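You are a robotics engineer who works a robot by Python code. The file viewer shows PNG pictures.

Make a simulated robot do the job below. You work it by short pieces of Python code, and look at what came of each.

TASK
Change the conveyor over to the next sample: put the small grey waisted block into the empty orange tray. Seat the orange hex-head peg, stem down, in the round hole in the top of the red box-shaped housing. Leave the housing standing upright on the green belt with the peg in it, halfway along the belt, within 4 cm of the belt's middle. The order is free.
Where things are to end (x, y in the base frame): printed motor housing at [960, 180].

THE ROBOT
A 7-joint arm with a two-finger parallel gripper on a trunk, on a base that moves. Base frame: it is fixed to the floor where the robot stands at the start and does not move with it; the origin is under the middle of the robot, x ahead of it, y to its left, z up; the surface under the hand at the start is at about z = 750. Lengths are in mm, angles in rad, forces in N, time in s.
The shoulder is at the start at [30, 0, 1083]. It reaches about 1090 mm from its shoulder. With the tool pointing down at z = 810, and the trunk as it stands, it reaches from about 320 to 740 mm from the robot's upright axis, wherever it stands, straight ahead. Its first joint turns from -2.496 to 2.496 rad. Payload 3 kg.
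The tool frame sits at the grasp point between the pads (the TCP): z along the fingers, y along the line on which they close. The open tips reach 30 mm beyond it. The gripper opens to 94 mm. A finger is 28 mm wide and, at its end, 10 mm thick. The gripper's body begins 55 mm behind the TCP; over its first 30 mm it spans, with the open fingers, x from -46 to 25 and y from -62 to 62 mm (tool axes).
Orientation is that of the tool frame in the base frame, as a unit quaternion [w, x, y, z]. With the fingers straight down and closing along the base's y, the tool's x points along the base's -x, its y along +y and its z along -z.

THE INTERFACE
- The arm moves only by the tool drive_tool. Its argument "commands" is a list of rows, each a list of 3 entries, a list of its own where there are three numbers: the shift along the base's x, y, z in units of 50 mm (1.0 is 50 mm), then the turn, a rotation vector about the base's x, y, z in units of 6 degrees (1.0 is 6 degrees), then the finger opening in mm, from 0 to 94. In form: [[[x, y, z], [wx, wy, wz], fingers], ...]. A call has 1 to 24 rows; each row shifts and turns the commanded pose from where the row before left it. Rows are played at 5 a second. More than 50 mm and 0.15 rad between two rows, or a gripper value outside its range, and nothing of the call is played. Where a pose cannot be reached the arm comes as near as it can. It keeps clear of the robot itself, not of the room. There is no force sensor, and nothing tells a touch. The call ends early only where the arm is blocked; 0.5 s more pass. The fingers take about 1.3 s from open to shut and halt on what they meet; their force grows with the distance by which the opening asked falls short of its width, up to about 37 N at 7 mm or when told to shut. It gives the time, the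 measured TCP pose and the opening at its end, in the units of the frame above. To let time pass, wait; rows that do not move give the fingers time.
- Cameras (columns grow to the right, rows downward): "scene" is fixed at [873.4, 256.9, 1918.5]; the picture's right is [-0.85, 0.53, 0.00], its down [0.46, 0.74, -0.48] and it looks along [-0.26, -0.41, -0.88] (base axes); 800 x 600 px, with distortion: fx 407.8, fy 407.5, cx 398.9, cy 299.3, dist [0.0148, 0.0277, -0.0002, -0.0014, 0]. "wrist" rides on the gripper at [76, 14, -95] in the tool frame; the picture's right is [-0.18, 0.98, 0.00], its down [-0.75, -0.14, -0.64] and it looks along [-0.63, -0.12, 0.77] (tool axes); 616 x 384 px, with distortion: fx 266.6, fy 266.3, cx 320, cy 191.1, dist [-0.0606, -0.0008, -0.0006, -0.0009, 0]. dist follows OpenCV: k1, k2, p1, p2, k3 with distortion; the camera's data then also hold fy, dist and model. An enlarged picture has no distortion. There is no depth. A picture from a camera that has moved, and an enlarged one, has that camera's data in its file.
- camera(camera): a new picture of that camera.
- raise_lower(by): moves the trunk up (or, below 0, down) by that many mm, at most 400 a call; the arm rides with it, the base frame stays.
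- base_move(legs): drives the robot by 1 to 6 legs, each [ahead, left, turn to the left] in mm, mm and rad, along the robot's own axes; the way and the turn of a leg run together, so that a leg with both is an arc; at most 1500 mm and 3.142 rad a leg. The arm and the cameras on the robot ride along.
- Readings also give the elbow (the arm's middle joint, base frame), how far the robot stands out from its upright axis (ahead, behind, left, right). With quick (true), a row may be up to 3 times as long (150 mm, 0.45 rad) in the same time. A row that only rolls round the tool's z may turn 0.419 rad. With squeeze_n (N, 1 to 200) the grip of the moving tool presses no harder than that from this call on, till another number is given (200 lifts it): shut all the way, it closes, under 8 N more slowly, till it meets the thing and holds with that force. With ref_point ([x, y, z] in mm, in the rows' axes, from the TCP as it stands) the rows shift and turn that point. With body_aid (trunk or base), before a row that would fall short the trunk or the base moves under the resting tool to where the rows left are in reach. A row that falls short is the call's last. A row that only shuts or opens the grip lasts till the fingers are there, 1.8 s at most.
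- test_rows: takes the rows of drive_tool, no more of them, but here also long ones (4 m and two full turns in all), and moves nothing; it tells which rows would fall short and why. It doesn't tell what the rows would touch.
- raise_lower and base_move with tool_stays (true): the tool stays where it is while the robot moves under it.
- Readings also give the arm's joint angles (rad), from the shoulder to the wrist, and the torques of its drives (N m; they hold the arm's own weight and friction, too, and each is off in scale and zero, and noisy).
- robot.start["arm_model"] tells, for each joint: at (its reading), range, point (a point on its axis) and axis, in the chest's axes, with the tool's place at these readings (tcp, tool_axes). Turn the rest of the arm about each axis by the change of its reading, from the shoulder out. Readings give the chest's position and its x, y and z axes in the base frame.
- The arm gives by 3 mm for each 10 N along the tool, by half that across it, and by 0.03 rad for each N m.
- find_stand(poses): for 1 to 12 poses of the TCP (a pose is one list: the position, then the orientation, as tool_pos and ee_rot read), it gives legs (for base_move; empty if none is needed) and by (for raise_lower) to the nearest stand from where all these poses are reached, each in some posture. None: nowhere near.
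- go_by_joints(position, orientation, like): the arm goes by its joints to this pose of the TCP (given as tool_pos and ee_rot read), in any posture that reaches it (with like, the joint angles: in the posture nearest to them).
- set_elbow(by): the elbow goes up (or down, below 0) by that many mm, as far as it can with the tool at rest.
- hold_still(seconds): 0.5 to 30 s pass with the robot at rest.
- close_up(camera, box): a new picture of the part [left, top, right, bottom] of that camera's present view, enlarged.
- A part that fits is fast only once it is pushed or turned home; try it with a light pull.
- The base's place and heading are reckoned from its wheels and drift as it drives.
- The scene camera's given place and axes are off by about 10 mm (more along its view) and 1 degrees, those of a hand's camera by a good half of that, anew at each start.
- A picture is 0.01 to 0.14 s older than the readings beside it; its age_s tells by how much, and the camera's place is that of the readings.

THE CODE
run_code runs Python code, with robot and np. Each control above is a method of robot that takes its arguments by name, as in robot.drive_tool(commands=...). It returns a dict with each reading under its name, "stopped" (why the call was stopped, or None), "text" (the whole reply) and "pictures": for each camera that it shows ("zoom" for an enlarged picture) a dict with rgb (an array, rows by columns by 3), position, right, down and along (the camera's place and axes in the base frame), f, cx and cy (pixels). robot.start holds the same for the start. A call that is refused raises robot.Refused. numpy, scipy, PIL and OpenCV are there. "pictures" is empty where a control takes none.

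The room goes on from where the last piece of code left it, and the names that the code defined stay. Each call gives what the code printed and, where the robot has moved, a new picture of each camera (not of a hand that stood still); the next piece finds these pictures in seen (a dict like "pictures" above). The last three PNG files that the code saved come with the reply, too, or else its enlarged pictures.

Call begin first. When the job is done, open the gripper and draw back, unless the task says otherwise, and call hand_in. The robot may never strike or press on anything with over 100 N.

Request:
begin()

```text
The code runs in /workdir/runs/start0.
t: 0.0
tool_pos: [452.3, -280.7, 1117.2]
ee_rot: [-0.001, 0.001, 1.0, 0.001]
opening: 94.2
joint angles: [0.599, 0.188, -0.016, 0.407, 0.033, 0.318, -0.602]
joint torques: [-0.17, -14.93, 0.29, -3.5, 0.01, -0.01, -0.04]
elbow: [310.3, -181.1, 1510.9]
trunk travel left (down, up): [-175.0, 215.0]
robot x, y, heading: [-4.0, -0.3, 0.001]
stands out: [520.0, 293.0, 269.0, 345.0]
chest position: [1.6, -0.9, 1167.7]
chest axes: [[1.0, 0.0, -0.002], [0.0, 1.0, 0.0012], [0.002, -0.0012, 1.0]]
at 0 s; pictures: scene, wrist
```

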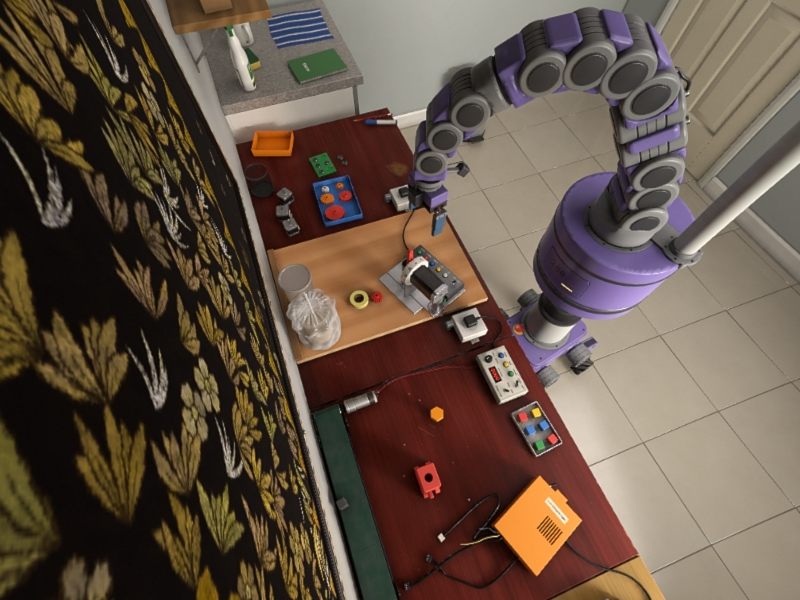

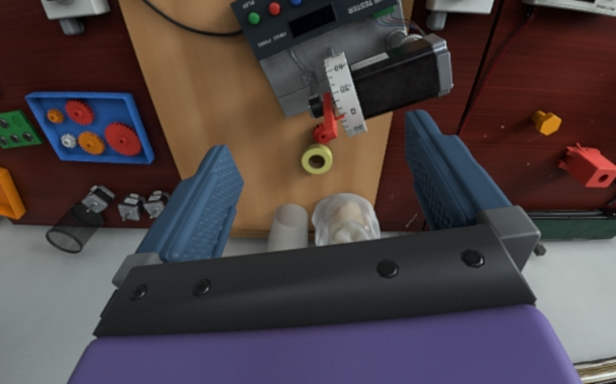

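```python
import json
print({k:(v if k not in ('pictures','text') else None) for k,v in robot.start.items()})
for k,v in robot.start['pictures'].items():
    print(k,{a:b for a,b in v.items() if a!='rgb'})
from PIL import Image
def save(p,name): Image.fromarray(np.asarray(p['rgb']).astype(np.uint8)).save(name)
r=robot.close_up(camera='scene',box=[290,380,520,600]); save(r['pictures']['zoom'],'a.png'); print({a:b for a,b in r['pictures']['zoom'].items() if a!='rgb'})
r=robot.close_up(camera='scene',box=[230,100,420,260]); save(r['pictures']['zoom'],'b.png')
r=robot.close_up(camera='scene',box=[310,470,390,540]); save(r['pictures']['zoom'],'c.png')
```

```text
{'stopped': None, 'text': None, 't': 0.0, 'tool_pos': [452.3, -280.7, 1117.2], 'ee_rot': [-0.001, 0.001, 1.0, 0.001], 'opening': 94.2, 'joint angles': [0.599, 0.188, -0.016, 0.407, 0.033, 0.318, -0.602], 'joint torques': [-0.17, -14.93, 0.29, -3.5, 0.01, -0.01, -0.04], 'elbow': [310.3, -181.1, 1510.9], 'trunk travel left (down, up)': [-175.0, 215.0], 'robot x, y, heading': [-4.0, -0.3, 0.001], 'stands out': [520.0, 293.0, 269.0, 345.0], 'chest position': [1.6, -0.9, 1167.7], 'chest axes': [[1.0, 0.0, -0.002], [0.0, 1.0, 0.0012], [0.002, -0.0012, 1.0]], 'pictures': None, 'arm_model': {'at': [0.599, 0.18762, -0.01606, 0.40649, 0.03351, 0.3173, -0.60144], 'range': [[-2.46091, 2.46091], [-0.41888, 0.64577], [-0.62832, 0.62832], [-0.29671, 0.64577], [-2.86234, 2.86234], [-0.68068, 0.68068], [-3.00197, 3.00197]], 'point': [[27.8, 1.3, -84.1], [58.6, -19.7, 131.4], [119.1, -59.7, 246.9], [309.2, -181.8, 342.4], [355.1, -213.3, 303.1], [447.4, -276.5, 148.4], [447.5, -276.5, 88.4]], 'axis': [[0.002, -0.0012, -1.0], [1.6915, 2.4776, 0.0004], [1.3989, -0.9549, -1.0637], [2.198, 3.3402, -0.1078], [0.6733, -0.4617, -0.5775], [1.6974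, 2.4737, 0.0013], [0.0028, -0.0014, -1.0]], 'slides': [False, False, False, False, False, False, False], 'tcp': [447.9, -276.7, -46.6], 'tool_axes': [[-1.0, 0.0, -0.0028], [0.0, 1.0, -0.0014], [0.0028, -0.0014, -1.0]]}}
scene {'position': array([ 873.4,  256.9, 1918.5]), 'right': array([-0.8486,  0.5291,  0.    ]), 'down': array([ 0.4633,  0.7431, -0.4828]), 'along': array([-0.2554, -0.4097, -0.8757]), 'f': 407.8, 'cx': 398.9, 'cy': 299.3, 'fy': 407.5, 'dist': array([ 0.0148,  0.0277, -0.0002, -0.0014,  0.    ]), 'model': 'radial', 'age_s': 0.042}
wrist {'position': array([ 376. , -265.5, 1210.9]), 'right': array([1.854e-01, 9.827e-01, 3.000e-04]), 'down': array([ 0.754 , -0.1425,  0.6412]), 'along': array([ 0.6301, -0.1187, -0.7675]), 'f': 266.6, 'cx': 320.0, 'cy': 191.1, 'fy': 266.3, 'dist': array([-0.0606, -0.0008, -0.0006, -0.0009,  0.    ]), 'model': 'radial', 'age_s': 0.048}
{'position': array([ 873.4,  256.9, 1918.5]), 'right': array([-0.8486,  0.5291,  0.    ]), 'down': array([ 0.4633,  0.7431, -0.4828]), 'along': array([-0.2554, -0.4097, -0.8757]), 'f': 1136.7, 'cx': 382.5, 'cy': -224.7, 'age_s': 0.042}
at 0 s; pictures: a.png, b.png, c.png
```

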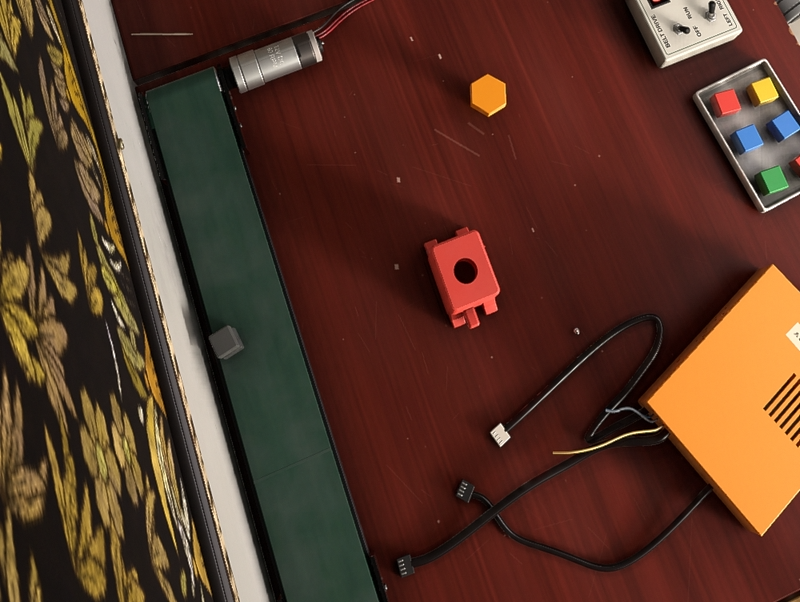

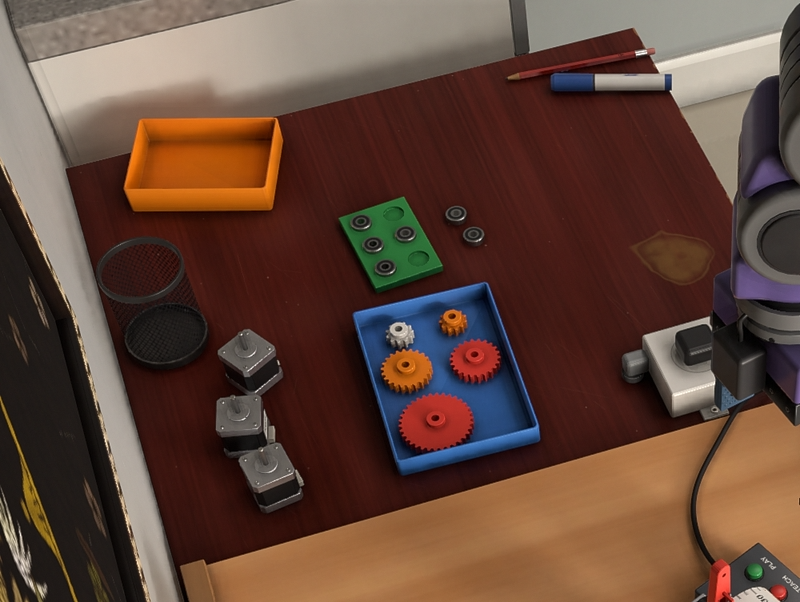

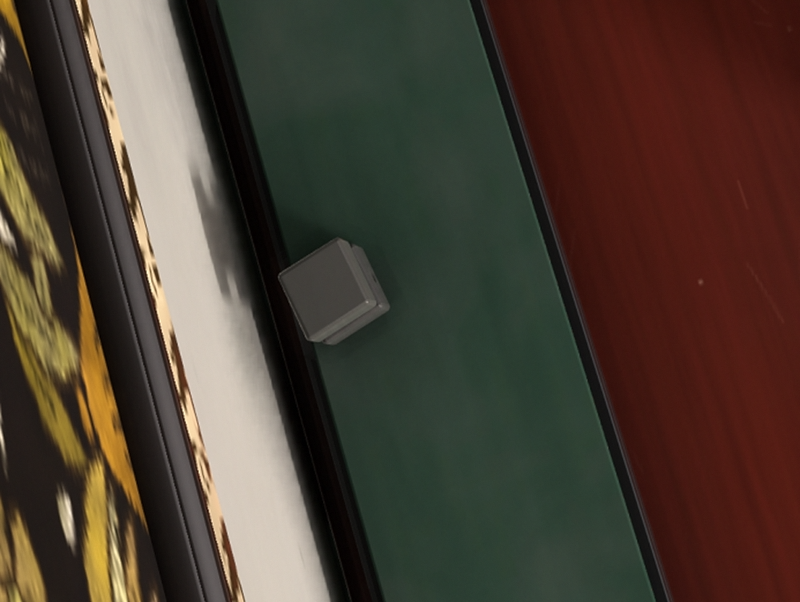

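```python
import cv2
from scipy.spatial.transform import Rotation as R
np.set_printoptions(precision=3,suppress=True)
def ray(p,u,v):
    f=p['f'];fy=p.get('fy',f)
    if p.get('dist') is not None:
        K=np.array([[f,0,p['cx']],[0,fy,p['cy']],[0,0,1]])
        x,y=cv2.undistortPoints(np.array([[[u,v]]],float),K,np.array(p['dist'],float))[0,0]
    else:
        x,y=(u-p['cx'])/f,(v-p['cy'])/fy
    d=x*np.array(p['right'])+y*np.array(p['down'])+np.array(p['along'])
    return np.array(p['position'],float),d/np.linalg.norm(d)
def atz(p,u,v,z):
    o,d=ray(p,u,v); return o+d*(z-o[2])/d[2]
def proj(p,X):
    d=np.array(X,float)-p['position']; c=np.array([d@p['right'],d@p['down'],d@p['along']])
    f=p['f'];fy=p.get('fy',f)
    K=np.array([[f,0,p['cx']],[0,fy,p['cy']],[0,0,1]])
    dist=np.array(p['dist'],float) if p.get('dist') is not None else np.zeros(5)
    return cv2.projectPoints(c.reshape(1,3),np.zeros(3),np.zeros(3),K,dist)[0][0,0]
def tri(obs):
    A=np.zeros((3,3));b=np.zeros(3);rs=[]
    for p,u,v in obs:
        o,d=ray(p,u,v);M=np.eye(3)-np.outer(d,d);A+=M;b+=M@o;rs.append((o,M))
    X=np.linalg.solve(A,b)
    return X,[float(np.linalg.norm(M@(X-o))) for o,M in rs]
S0=robot.start['pictures']['scene'];W0=robot.start['pictures']['wrist']
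for n,u,v,z in [('block',342,504,810),('peg',436,413,790),('housing',429,478,800),('tray',272,143,770),('beltend1',313,411,790),('beltend2',340,404,790),('belt b',362,599,790),('belt b',392,599,790),('table front',640,557,750),('table front',388,109,750),('table back',236,144,750),('table back',300,365,750),('jar',294,278,850),('bag',312,315,850)]:
    print(n,atz(S0,u,v,z))
print(tri([(S0,436,413),(W0,548,123)]))
print(tri([(S0,429,478),(W0,603,177)]))
print(tri([(S0,342,504),(W0,540,250)]))
print(tri([(S0,359,298),(W0,317,160)]))
r=robot.close_up(camera='scene',box=[400,445,470,510]); save(r['pictures']['zoom'],'a.png')
r=robot.close_up(camera='wrist',box=[516,95,616,200]); save(r['pictures']['zoom'],'b.png')
r=robot.close_up(camera='scene',box=[430,290,590,470]); save(r['pictures']['zoom'],'c.png')
```

```text
block [966.003 145.89  810.   ]
peg [646.101  84.394 790.   ]
housing [754.432 209.646 800.   ]
tray [  591.411 -1165.096   770.   ]
beltend1 [928.739 -98.766 790.   ]
beltend2 [857.229 -76.525 790.   ]
belt b [1016.245  332.153  790.   ]
belt b [959.796 367.671 790.   ]
table front [415.445 611.231 750.   ]
table front [   68.967 -1122.64    750.   ]
table back [  713.898 -1260.105   750.   ]
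table back [ 903.343 -255.557  750.   ]
jar [ 795.801 -477.094  850.   ]
bag [ 805.255 -332.938  850.   ]
(array([642.715,  88.816, 795.497]), [5.736304444494754, 5.73630444449475])
(array([754.698, 213.953, 834.841]), [4.4509724113615645, 4.450972411361765])
(array([960.08 , 152.983, 841.068]), [5.1454643950593635, 5.1454643950594035])
(array([ 647.289, -329.132,  796.453]), [8.973573518039304, 8.973573518039455])
at 0 s; pictures: a.png, b.png, c.png
```

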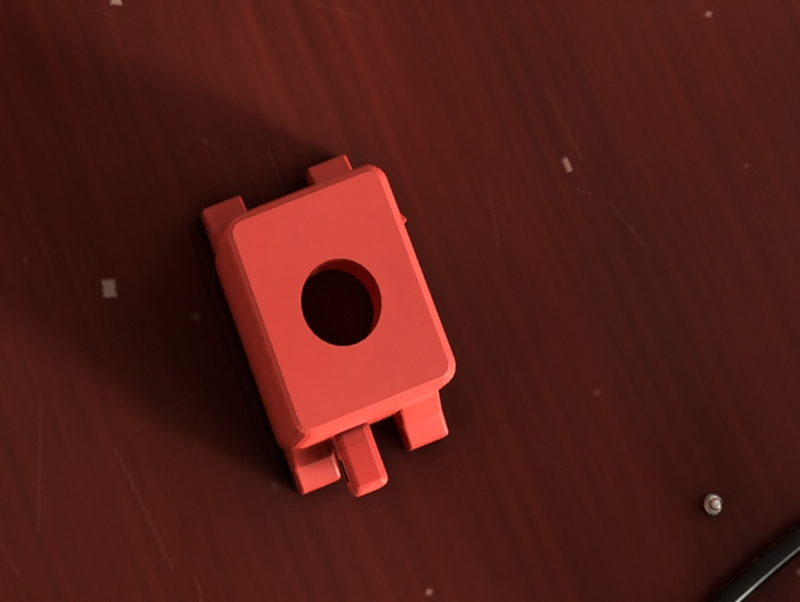

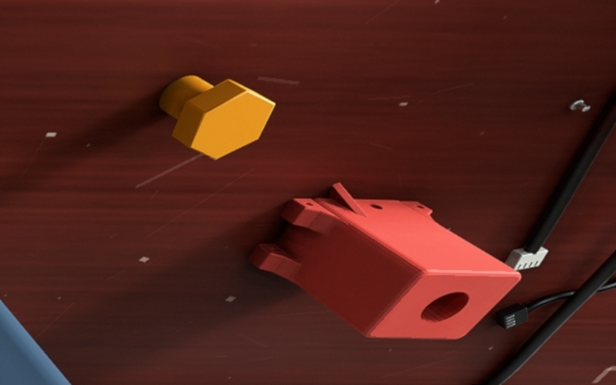

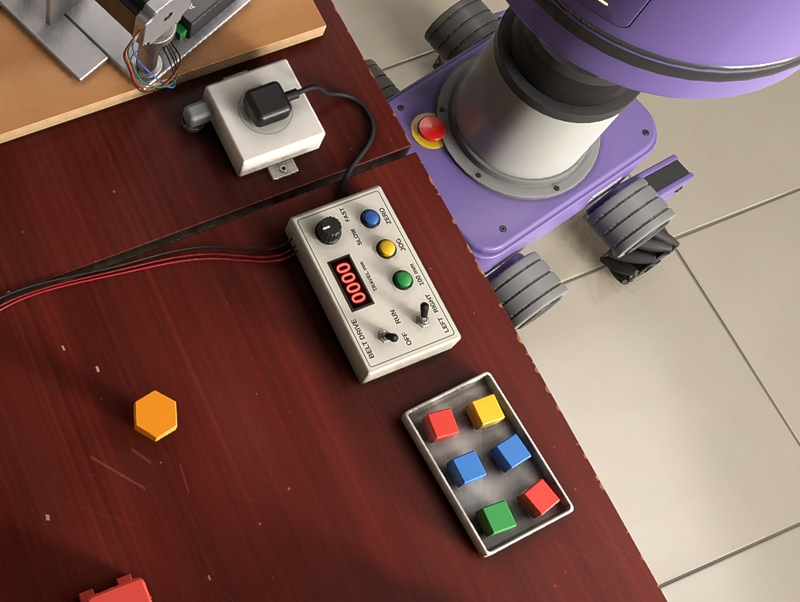

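```python
def Rtool(yaw,tilt,roll=0):
    # yaw deg about z; tilt deg: fingers lean forward (away from robot); roll about the tool z
    R0=R.from_matrix(np.array([[-1,0,0],[0,1,0],[0,0,-1]],float))
    return R.from_euler('z',yaw,degrees=True)*R.from_euler('y',-tilt,degrees=True)*R0*R.from_euler('z',roll,degrees=True)
def q_of(r):
    x,y,z,w=r.as_quat(); return [float(w),float(x),float(y),float(z)]
def r_of(q): return R.from_quat([q[1],q[2],q[3],q[0]])
print(Rtool(0,30).as_matrix())
for tilt in [0,15,30,45,60]:
    for P in [[960,180,850],[755,212,810],[645,88,790]]:
        try:
            r=robot.find_stand(poses=[P+q_of(Rtool(-11,tilt))])
            print(tilt,P,r['text'])
        except Exception as e: print(tilt,P,e)
r=robot.close_up(camera='scene',box=[480,160,720,420]); save(r['pictures']['zoom'],'a.png')
```

```text
[[-0.866  0.     0.5  ]
 [ 0.     1.     0.   ]
 [-0.5    0.    -0.866]]
0 [960, 180, 850] legs: [[225.0, 300.0, 0.0], [0.0, 0.0, 0.262]]
by: 0.0
0 [755, 212, 810] legs: [[75.0, 0.0, 0.0]]
by: 0.0
0 [645, 88, 790] legs: []
by: 0.0
15 [960, 180, 850] legs: [[225.0, 300.0, 0.0], [0.0, 0.0, 0.262]]
by: 0.0
15 [755, 212, 810] legs: []
by: 0.0
15 [645, 88, 790] legs: []
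by: 0.0
30 [960, 180, 850] legs: [[150.0, 75.0, 0.0], [0.0, 0.0, -0.262]]
by: 0.0
30 [755, 212, 810] legs: []
by: 0.0
30 [645, 88, 790] legs: []
by: 0.0
45 [960, 180, 850] legs: [[150.0, 75.0, 0.0], [0.0, 0.0, -0.262]]
by: 0.0
45 [755, 212, 810] legs: []
by: 0.0
45 [645, 88, 790] legs: []
by: 0.0
60 [960, 180, 850] legs: [[75.0, 75.0, 0.0]]
by: 0.0
60 [755, 212, 810] legs: []
by: 0.0
60 [645, 88, 790] legs: []
by: 0.0
at 0 s; pictures: scene, wrist, a.png
```

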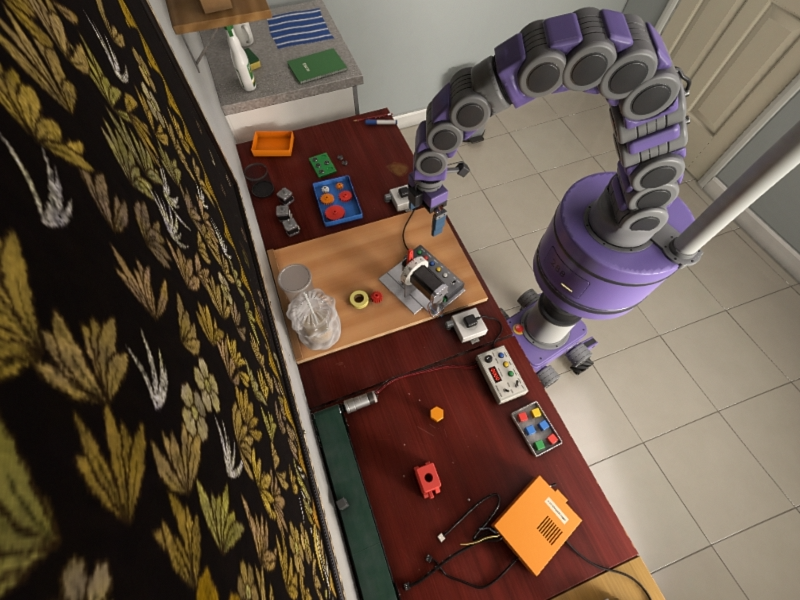

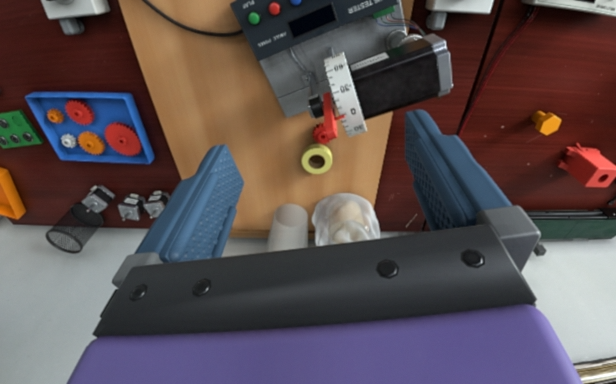

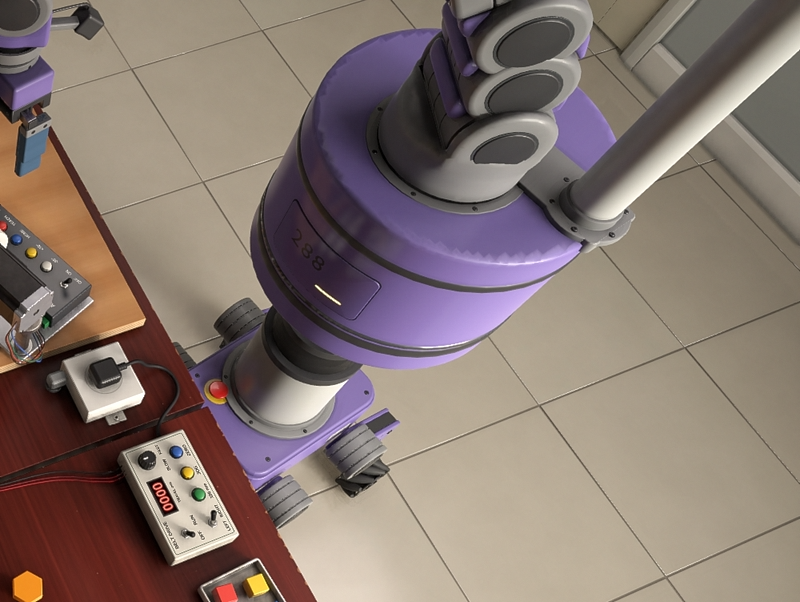

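```python
Z=r['pictures']['zoom']
def overlay(p,curves,name,col=(0,255,0),scale=1):
    im=np.ascontiguousarray(np.asarray(p['rgb']).astype(np.uint8))
    if scale!=1: im=cv2.resize(im,None,fx=scale,fy=scale,interpolation=cv2.INTER_CUBIC)
    for c in curves:
        pts=np.array([(proj(p,X)+0.5)*scale-0.5 for X in c])
        if len(pts)==1: cv2.circle(im,tuple(np.round(pts[0]).astype(int)),3,col,1)
        else: cv2.polylines(im,[np.round(pts*16).astype(np.int32)],False,col,1,cv2.LINE_AA,4)
    Image.fromarray(im).save(name)
def circ(c,rad,n=60): return [np.array(c)+rad*np.array([np.cos(a),np.sin(a),0]) for a in np.linspace(0,2*np.pi,n)]
overlay(Z,[circ([0,0,1083],190),circ([0,0,850],190),circ([0,0,250],110),circ([30,0,1083],90)],'a.png')
AM=robot.start['arm_model']
def fk(q,full=False):
    Rm=np.eye(3);t=np.zeros(3);pts=[]
    for i in range(7):
        a=np.array(AM['axis'][i]);p=np.array(AM['point'][i])
        pts.append(Rm@p+t)
        Ri=R.from_rotvec(a*(q[i]-AM['at'][i])).as_matrix()
        t=Rm@(p-Ri@p)+t;Rm=Rm@Ri
    P=Rm@np.array(AM['tcp'])+t;M=Rm@np.array(AM['tool_axes']).T
    return (P,M,pts) if full else (P,M)
from scipy.optimize import least_squares
lo,hi=np.array(AM['range']).T
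def ik(P,M,q0=None):
    def f(q):
        p,m=fk(q);return np.r_[p-P,300*R.from_matrix(m@M.T).as_rotvec()]
    q0=np.array([0,.2,0,.3,0,.3,0]) if q0 is None else q0
    s=least_squares(f,np.clip(q0,lo+1e-3,hi-1e-3),bounds=(lo,hi));return s.x,np.linalg.norm(s.fun)
for tr in [-175,-100,0,100,215]:
    out=[]
    for tilt in [0,15,30,45]:
        best=0
        for x in range(600,1100,20):
            q,e=ik(np.array([x,0,850-1167.7-tr]),Rtool(0,tilt).as_matrix())
            if e<1: best=x
        out.append(best)
    print(tr,out)
```

```text
-175 [680, 720, 760, 800]
-100 [660, 700, 740, 780]
0 [620, 680, 700, 740]
100 [0, 620, 640, 660]
215 [0, 0, 0, 0]
at 0 s; pictures: a.png
```

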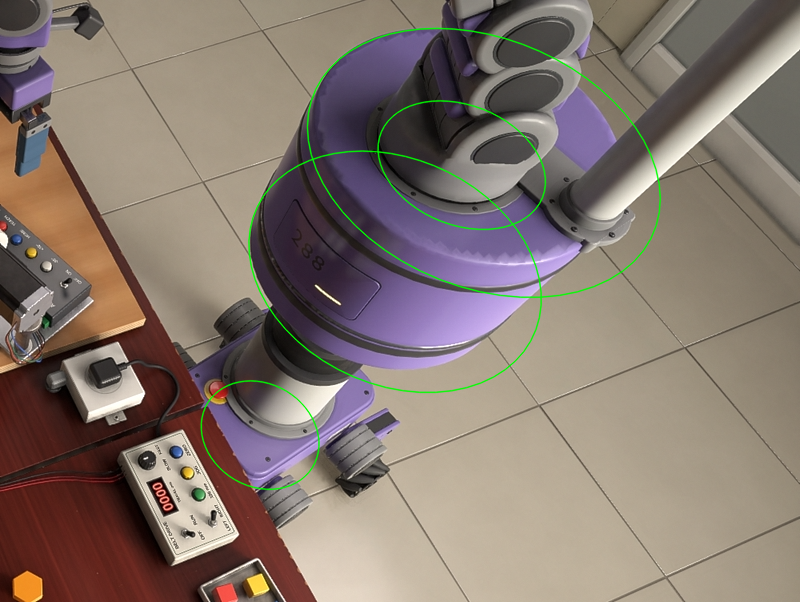

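```python
state=dict(robot.start)
def cur(): return np.array(state['tool_pos'],float),r_of(state['ee_rot'])
def row(dP,dR,g): return [list(map(float,np.array(dP)/50)),list(map(float,dR.as_rotvec()/np.radians(6))),float(g)]
def test(poses,g=94):
    P,Q=cur();rows=[]
    for p,q in poses:
        rows.append(row(np.array(p)-P,q*Q.inv(),g));P=np.array(p,float);Q=q
    return robot.test_rows(commands=rows)
for tilt in [0,20,40]:
    r=test([([600,0,1000],Rtool(0,tilt))]+[([x,0,850],Rtool(0,tilt)) for x in range(660,1000,20)])
    print(tilt,r['text'])
print(r.keys())
```

```text
0 would fall short: row 7, 8, 9, 10, 11, 12, 13, 14, 15, 16, 17, 18 (row 7: joint 2 at its end (1 is at the shoulder); short by 7.0 mm and 0.0 rad; no clear posture reaches the last pose from here; it does with the base 300.0 mm ahead and 0.0 to the left; with body_aid the robot looks for a place from which the rows are in reach)
20 would fall short: row 11, 12, 13, 14, 15, 16, 17, 18 (row 11: joint 2 at its end (1 is at the shoulder); short by 9.0 mm and 0.0 rad; no clear posture reaches the last pose from here; it does with the base 200.0 mm ahead and 0.0 to the left; with body_aid the robot looks for a place from which the rows are in reach)
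40 would fall short: row 14, 15, 16, 17, 18 (row 14: joint 2 at its end (1 is at the shoulder); short by 11.0 mm and 0.0 rad; no clear posture reaches the last pose from here; it does with the base 100.0 mm ahead and 0.0 to the left; with body_aid the robot looks for a place from which the rows are in reach)
dict_keys(['stopped', 'text', 'would fall short', 'pictures'])
at 0 s; pictures: scene, wrist
```

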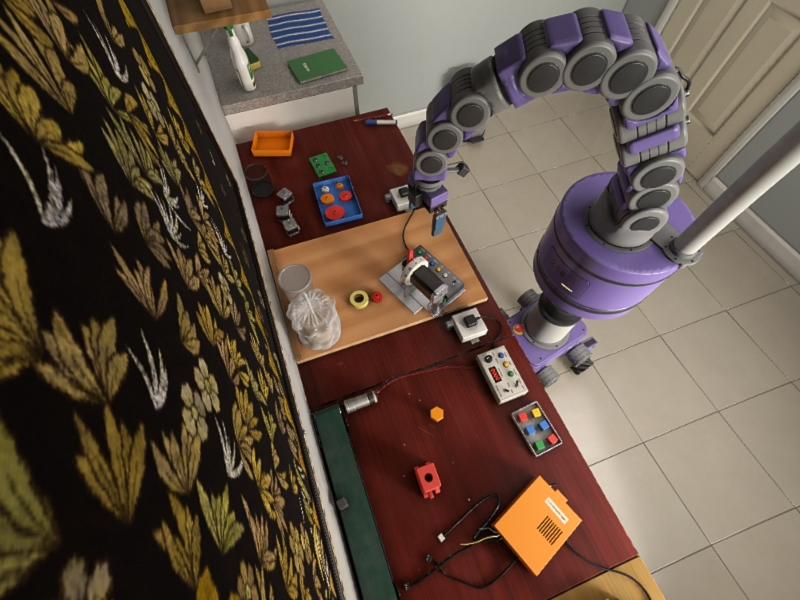

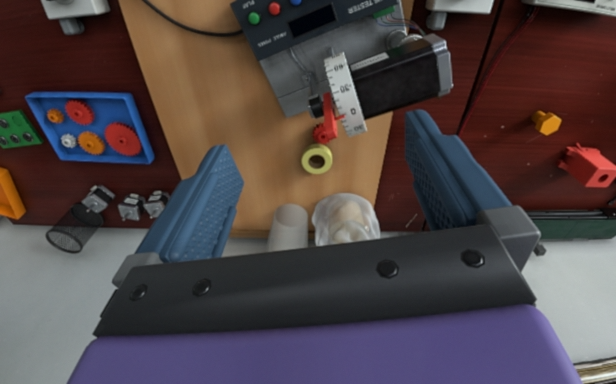

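```python
import time
from scipy.spatial.transform import Slerp
cmd={'P':None,'Q':None,'g':94}
def upd(r):
    for k,v in r.items():
        if k not in('pictures','text'): state[k]=v
    return r
def show(r=None):
    P,Q=cur()
    print('t',state['t'],'P',P,'z-axis',Q.as_matrix()[:,2],'y-axis',Q.as_matrix()[:,1],'open',state['opening'],'stopped',state['stopped'],'q',state['joint angles'],'base',state['robot x, y, heading'],'trunk',state['trunk travel left (down, up)'])
def mkrows(P0,Q0,P1,Q1,g,step=40,astep=0.12):
    dP=np.array(P1,float)-P0;rv=(Q1*Q0.inv()).as_rotvec()
    n=max(1,int(np.ceil(max(np.linalg.norm(dP)/step,np.linalg.norm(rv)/astep))))
    return [row(dP/n,R.from_rotvec(rv/n),g) for _ in range(n)]
def move(P1,Q1=None,g=None,step=40,astep=0.12,**kw):
    P0,Q0=cur()
    if Q1 is None: Q1=Q0
    if g is None: g=cmd['g']
    cmd['g']=g
    rows=mkrows(P0,Q0,P1,Q1,g,step,astep)
    for i in range(0,len(rows),24):
        r=upd(robot.drive_tool(commands=rows[i:i+24],**kw))
        if r['stopped'] or r.get('fell short'): print(r['text']);break
    return r
r=move([560,150,1050],Rtool(-11,0)); print(r['text']); show()
```

```text
t: 3.6
tool_pos: [558.2, 152.6, 1051.5]
ee_rot: [0.0, 0.094, 0.996, 0.0]
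opening: 94.2
joint angles: [-0.002, 0.248, -0.278, 0.354, 0.49, 0.319, 0.288]
joint torques: [-0.51, -15.32, 3.23, -3.48, 0.03, -0.01, 0.05]
elbow: [385.7, 131.5, 1441.8]
joints allow a turn about the tool's z of: [2.618, -3.665]
trunk travel left (down, up): [-175.0, 215.0]
robot x, y, heading: [-4.0, -0.4, 0.001]
stands out: [615.0, 293.0, 269.0, 268.0]
chest position: [2.8, 2.4, 1167.3]
chest axes: [[1.0, 0.0, -0.0024], [0.0, 1.0, -0.0014], [0.0024, 0.0014, 1.0]]
t 3.6 P [ 558.2  152.6 1051.5] z-axis [ 0.  0. -1.] y-axis [0.187 0.982 0.   ] open 94.2 stopped None q [-0.002, 0.248, -0.278, 0.354, 0.49, 0.319, 0.288] base [-4.0, -0.4, 0.001] trunk [-175.0, 215.0]
at 4 s; pictures: scene, wrist
```

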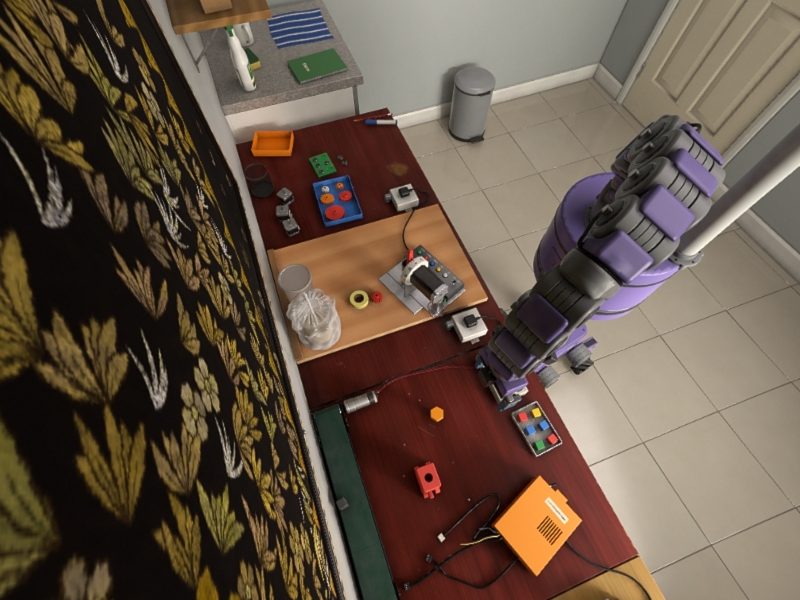

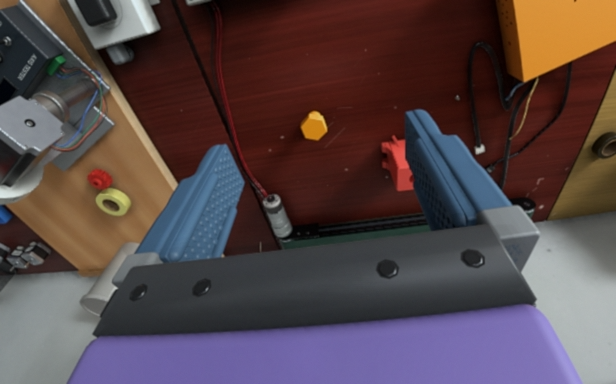

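```python
V={}
def snap(name,cam='wrist'):
    p=robot.camera(camera=cam)['pictures'][cam];V[name]=p;return p
def zoom(cam,box,name):
    p=robot.close_up(camera=cam,box=box)['pictures']['zoom'];V[name]=p;save(p,name+'.png');return p
V['w1']=seen['wrist'];V['s1']=seen['scene']
r=move([700,220,1080],Rtool(-11,30)); show()
snap('w2')
```

```text
t 5.1 P [ 702.2  220.5 1080.6] z-axis [ 0.487 -0.101 -0.867] y-axis [ 0.193  0.981 -0.006] open 94.2 stopped None q [0.175, 0.3, -0.469, 0.223, 0.157, 0.26, 0.833] base [-4.0, -0.3, 0.001] trunk [-175.0, 215.0]
at 5 s; pictures: scene, wrist
```

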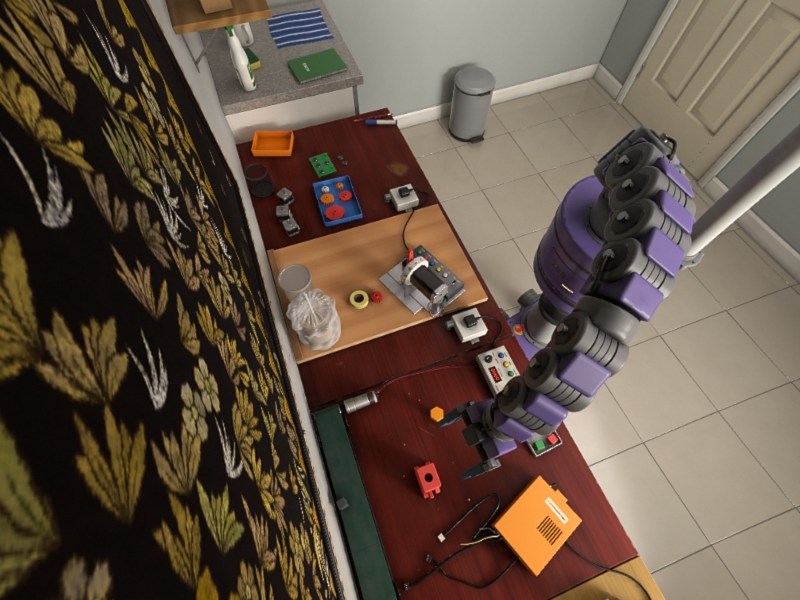

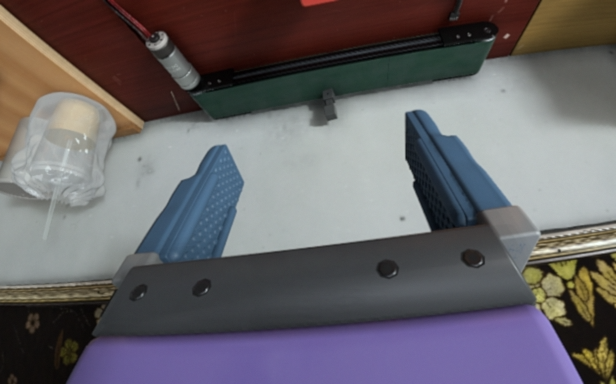

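```python
zoom('wrist',[170,0,510,150],'z2')
r=move([720,210,950],Rtool(-11,20)); show()
snap('w3')
zoom('wrist',[280,100,380,200],'z3a')
zoom('wrist',[230,0,390,110],'z3b')
```

```text
t 7.2 P [720.6 211.9 951.7] z-axis [ 0.34  -0.062 -0.938] y-axis [0.189 0.982 0.003] open 94.2 stopped None q [0.206, 0.442, -0.41, 0.145, -0.096, 0.304, 0.862] base [-4.0, -0.3, 0.001] trunk [-175.0, 215.0]
at 7 s; pictures: scene, wrist, z2.png, z3a.png, z3b.png
```

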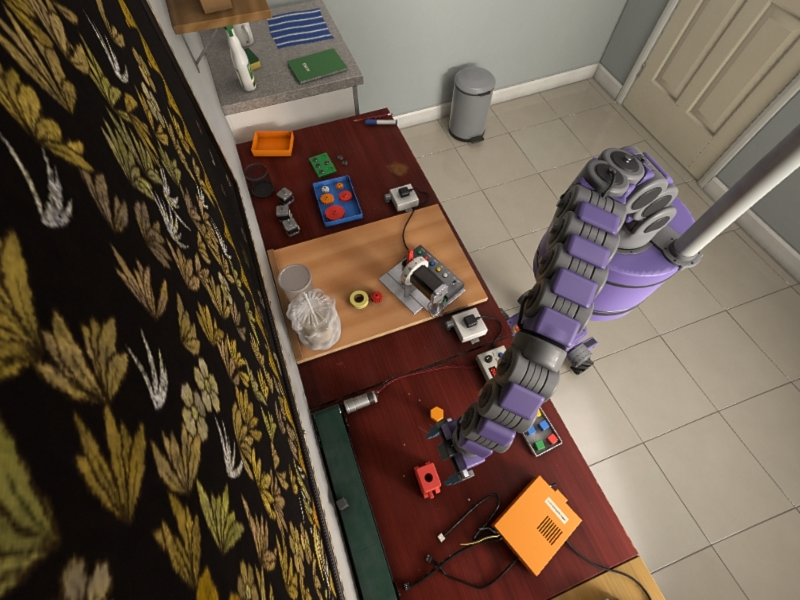

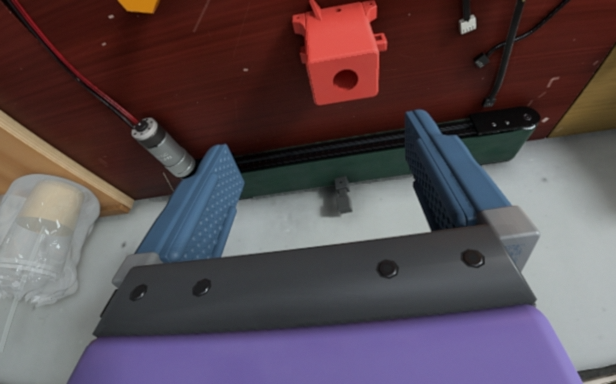

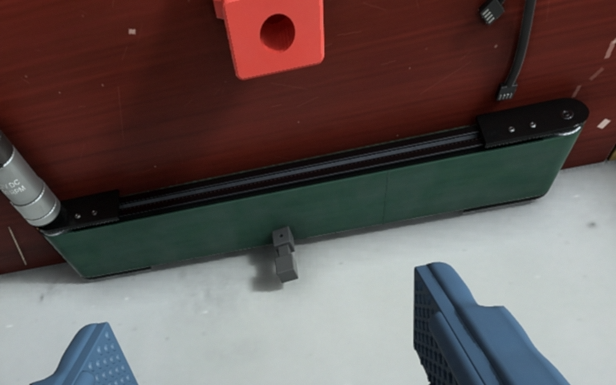

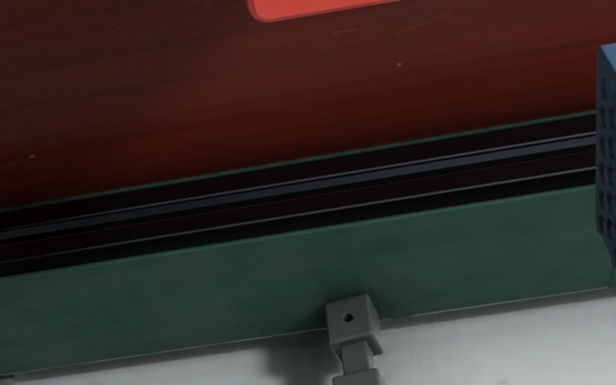

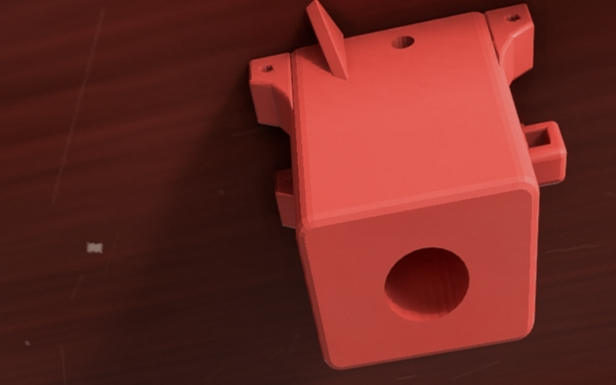

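```python
zoom('wrist',[305,160,385,225],'z3c')
zoom('scene',[400,445,470,510],'sh')
zoom('scene',[310,470,390,540],'sb')
print('hole',tri([(V['z3b'],427,284),(V['z2'],277,32)]), tri([(V['z3b'],427,284),(V['sh'],341,302)]))
```

```text
hole (array([765.87 , 224.442, 825.609]), [0.033549017349240276, 0.03354901734923991]) (array([758.734, 217.572, 834.561]), [7.757976756430254, 7.757976756430236])
at 7 s; pictures: z3c.png, sh.png, sb.png
```

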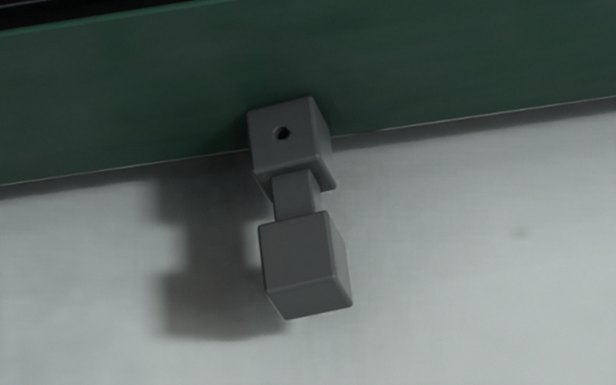

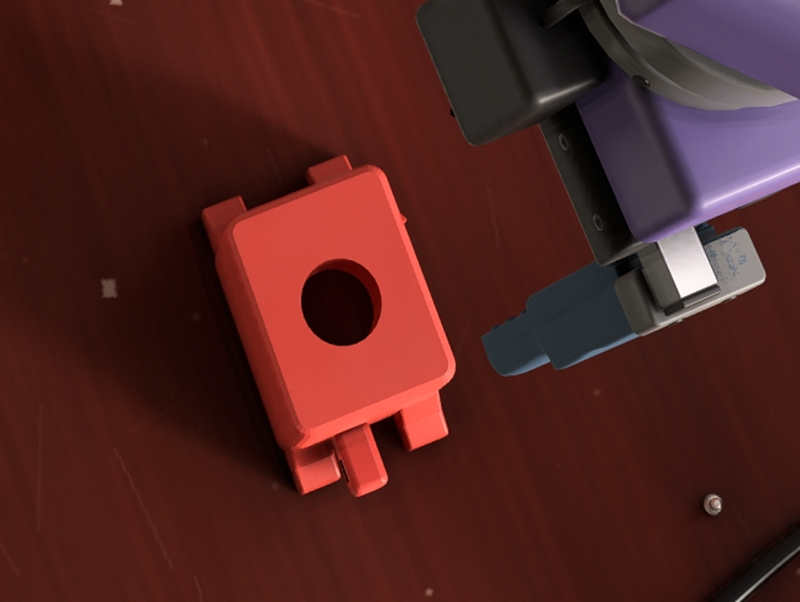

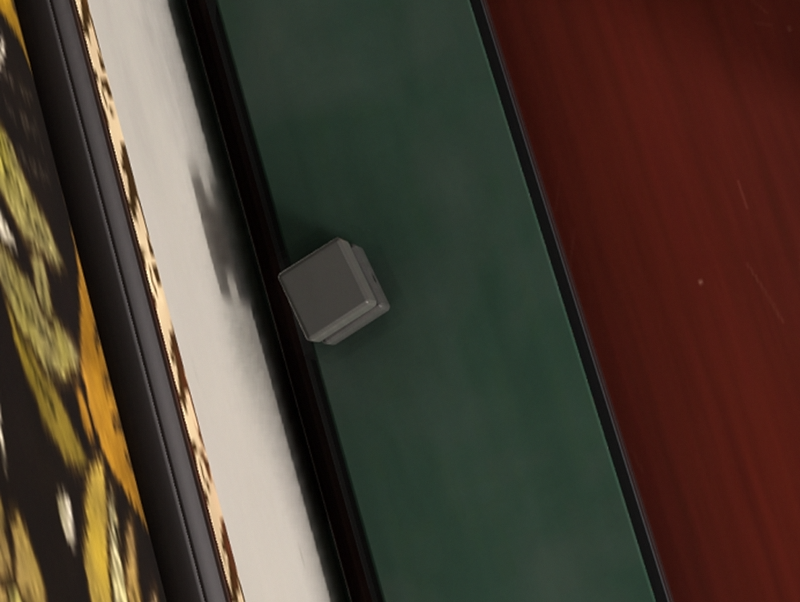

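```python
views=[]
def grab(name,boxes=([150,0,458,192],)):
    p=robot.camera(camera='wrist')
    d={'name':name,'P':np.array(state['tool_pos']),'Q':r_of(state['ee_rot']),'full':p['pictures']['wrist'],'zs':[]}
    for b in boxes: d['zs'].append(robot.close_up(camera='wrist',box=b)['pictures']['zoom'])
    views.append(d);return d
def sheet(ims,name,cols=2,w=None):
    ims=[np.asarray(i).astype(np.uint8) for i in ims]
    if w: ims=[cv2.resize(i,(w,int(i.shape[0]*w/i.shape[1])),interpolation=cv2.INTER_AREA) for i in ims]
    h=max(i.shape[0] for i in ims);w=max(i.shape[1] for i in ims);rows=(len(ims)+cols-1)//cols
    o=np.zeros((rows*h,cols*w,3),np.uint8)
    for k,i in enumerate(ims): o[k//cols*h:k//cols*h+i.shape[0],k%cols*w:k%cols*w+i.shape[1]]=i
    Image.fromarray(o).save(name)
poses=[([650,150,930],Rtool(-11,0)),([640,90,920],Rtool(45,0)),([680,90,930],Rtool(90,0)),([600,120,960],Rtool(20,10)),([650,200,930],Rtool(-60,0)),([680,210,930],Rtool(-100,0)),([660,140,900],Rtool(-11,-15)),([600,130,900],Rtool(10,10))]
print(test(poses)['text'])
for i,(p,q) in enumerate(poses):
    r=move(p,q);robot.hold_still(seconds=0.5);show();grab('c%d'%i)
sheet([v['zs'][0]['rgb'] for v in views[:4]],'a.png');sheet([v['zs'][0]['rgb'] for v in views[4:]],'b.png')
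```

```text
every row is in reach
t 8.9 P [648.7 149.  924.8] z-axis [ 0.  0. -1.] y-axis [0.191 0.982 0.   ] open 94.2 stopped None q [0.372, 0.436, -0.44, 0.154, 0.222, 0.379, 0.59] base [-4.0, -0.3, 0.001] trunk [-175.0, 215.0]
t 11.6 P [640.4  89.  922.9] z-axis [ 0.001 -0.002 -1.   ] y-axis [-0.706  0.708 -0.002] open 94.2 stopped None q [0.574, 0.421, -0.524, 0.161, 0.297, 0.367, -0.469] base [-4.0, -0.3, 0.001] trunk [-175.0, 215.0]
t 14.0 P [679.1  87.6 931.3] z-axis [-0.004  0.004 -1.   ] y-axis [-1.     0.004  0.004] open 94.2 stopped None q [0.618, 0.517, -0.506, 0.044, 0.023, 0.469, -1.175] base [-3.9, -0.3, 0.001] trunk [-175.0, 215.0]
t 17.0 P [600.4 121.7 959.4] z-axis [ 0.159  0.062 -0.985] y-axis [-0.341  0.94   0.004] open 94.2 stopped None q [0.271, 0.29, -0.473, 0.346, 0.915, 0.223, -0.499] base [-4.0, -0.3, 0.001] trunk [-175.0, 215.0]
t 20.4 P [647.6 197.9 931.9] z-axis [-0.003 -0.01  -1.   ] y-axis [ 0.866  0.5   -0.008] open 94.2 stopped None q [0.084, 0.429, -0.293, 0.18, 0.169, 0.367, 1.456] base [-3.9, -0.3, 0.001] trunk [-175.0, 215.0]
t 22.6 P [680.6 211.  928.1] z-axis [ 0.002  0.004 -1.   ] y-axis [ 0.985 -0.17   0.001] open 94.2 stopped None q [-0.084, 0.466, -0.162, 0.133, 0.063, 0.4, 2.122] base [-4.0, -0.3, 0.001] trunk [-175.0, 215.0]
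t 27.0 P [661.5 139.8 901.9] z-axis [-0.259  0.055 -0.964] y-axis [0.189 0.982 0.005] open 94.2 stopped None q [0.161, 0.532, -0.227, 0.031, 0.117, 0.553, 0.483] base [-4.0, -0.3, 0.001] trunk [-175.0, 215.0]
t 29.6 P [598.6 128.4 898.9] z-axis [ 0.176  0.027 -0.984] y-axis [-0.17   0.985 -0.003] open 94.2 stopped None q [0.34, 0.323, -0.55, 0.321, 0.85, 0.197, -0.173] base [-4.0, -0.4, 0.001] trunk [-163.0, 227.0]
at 30 s; pictures: scene, wrist, a.png, b.png
```

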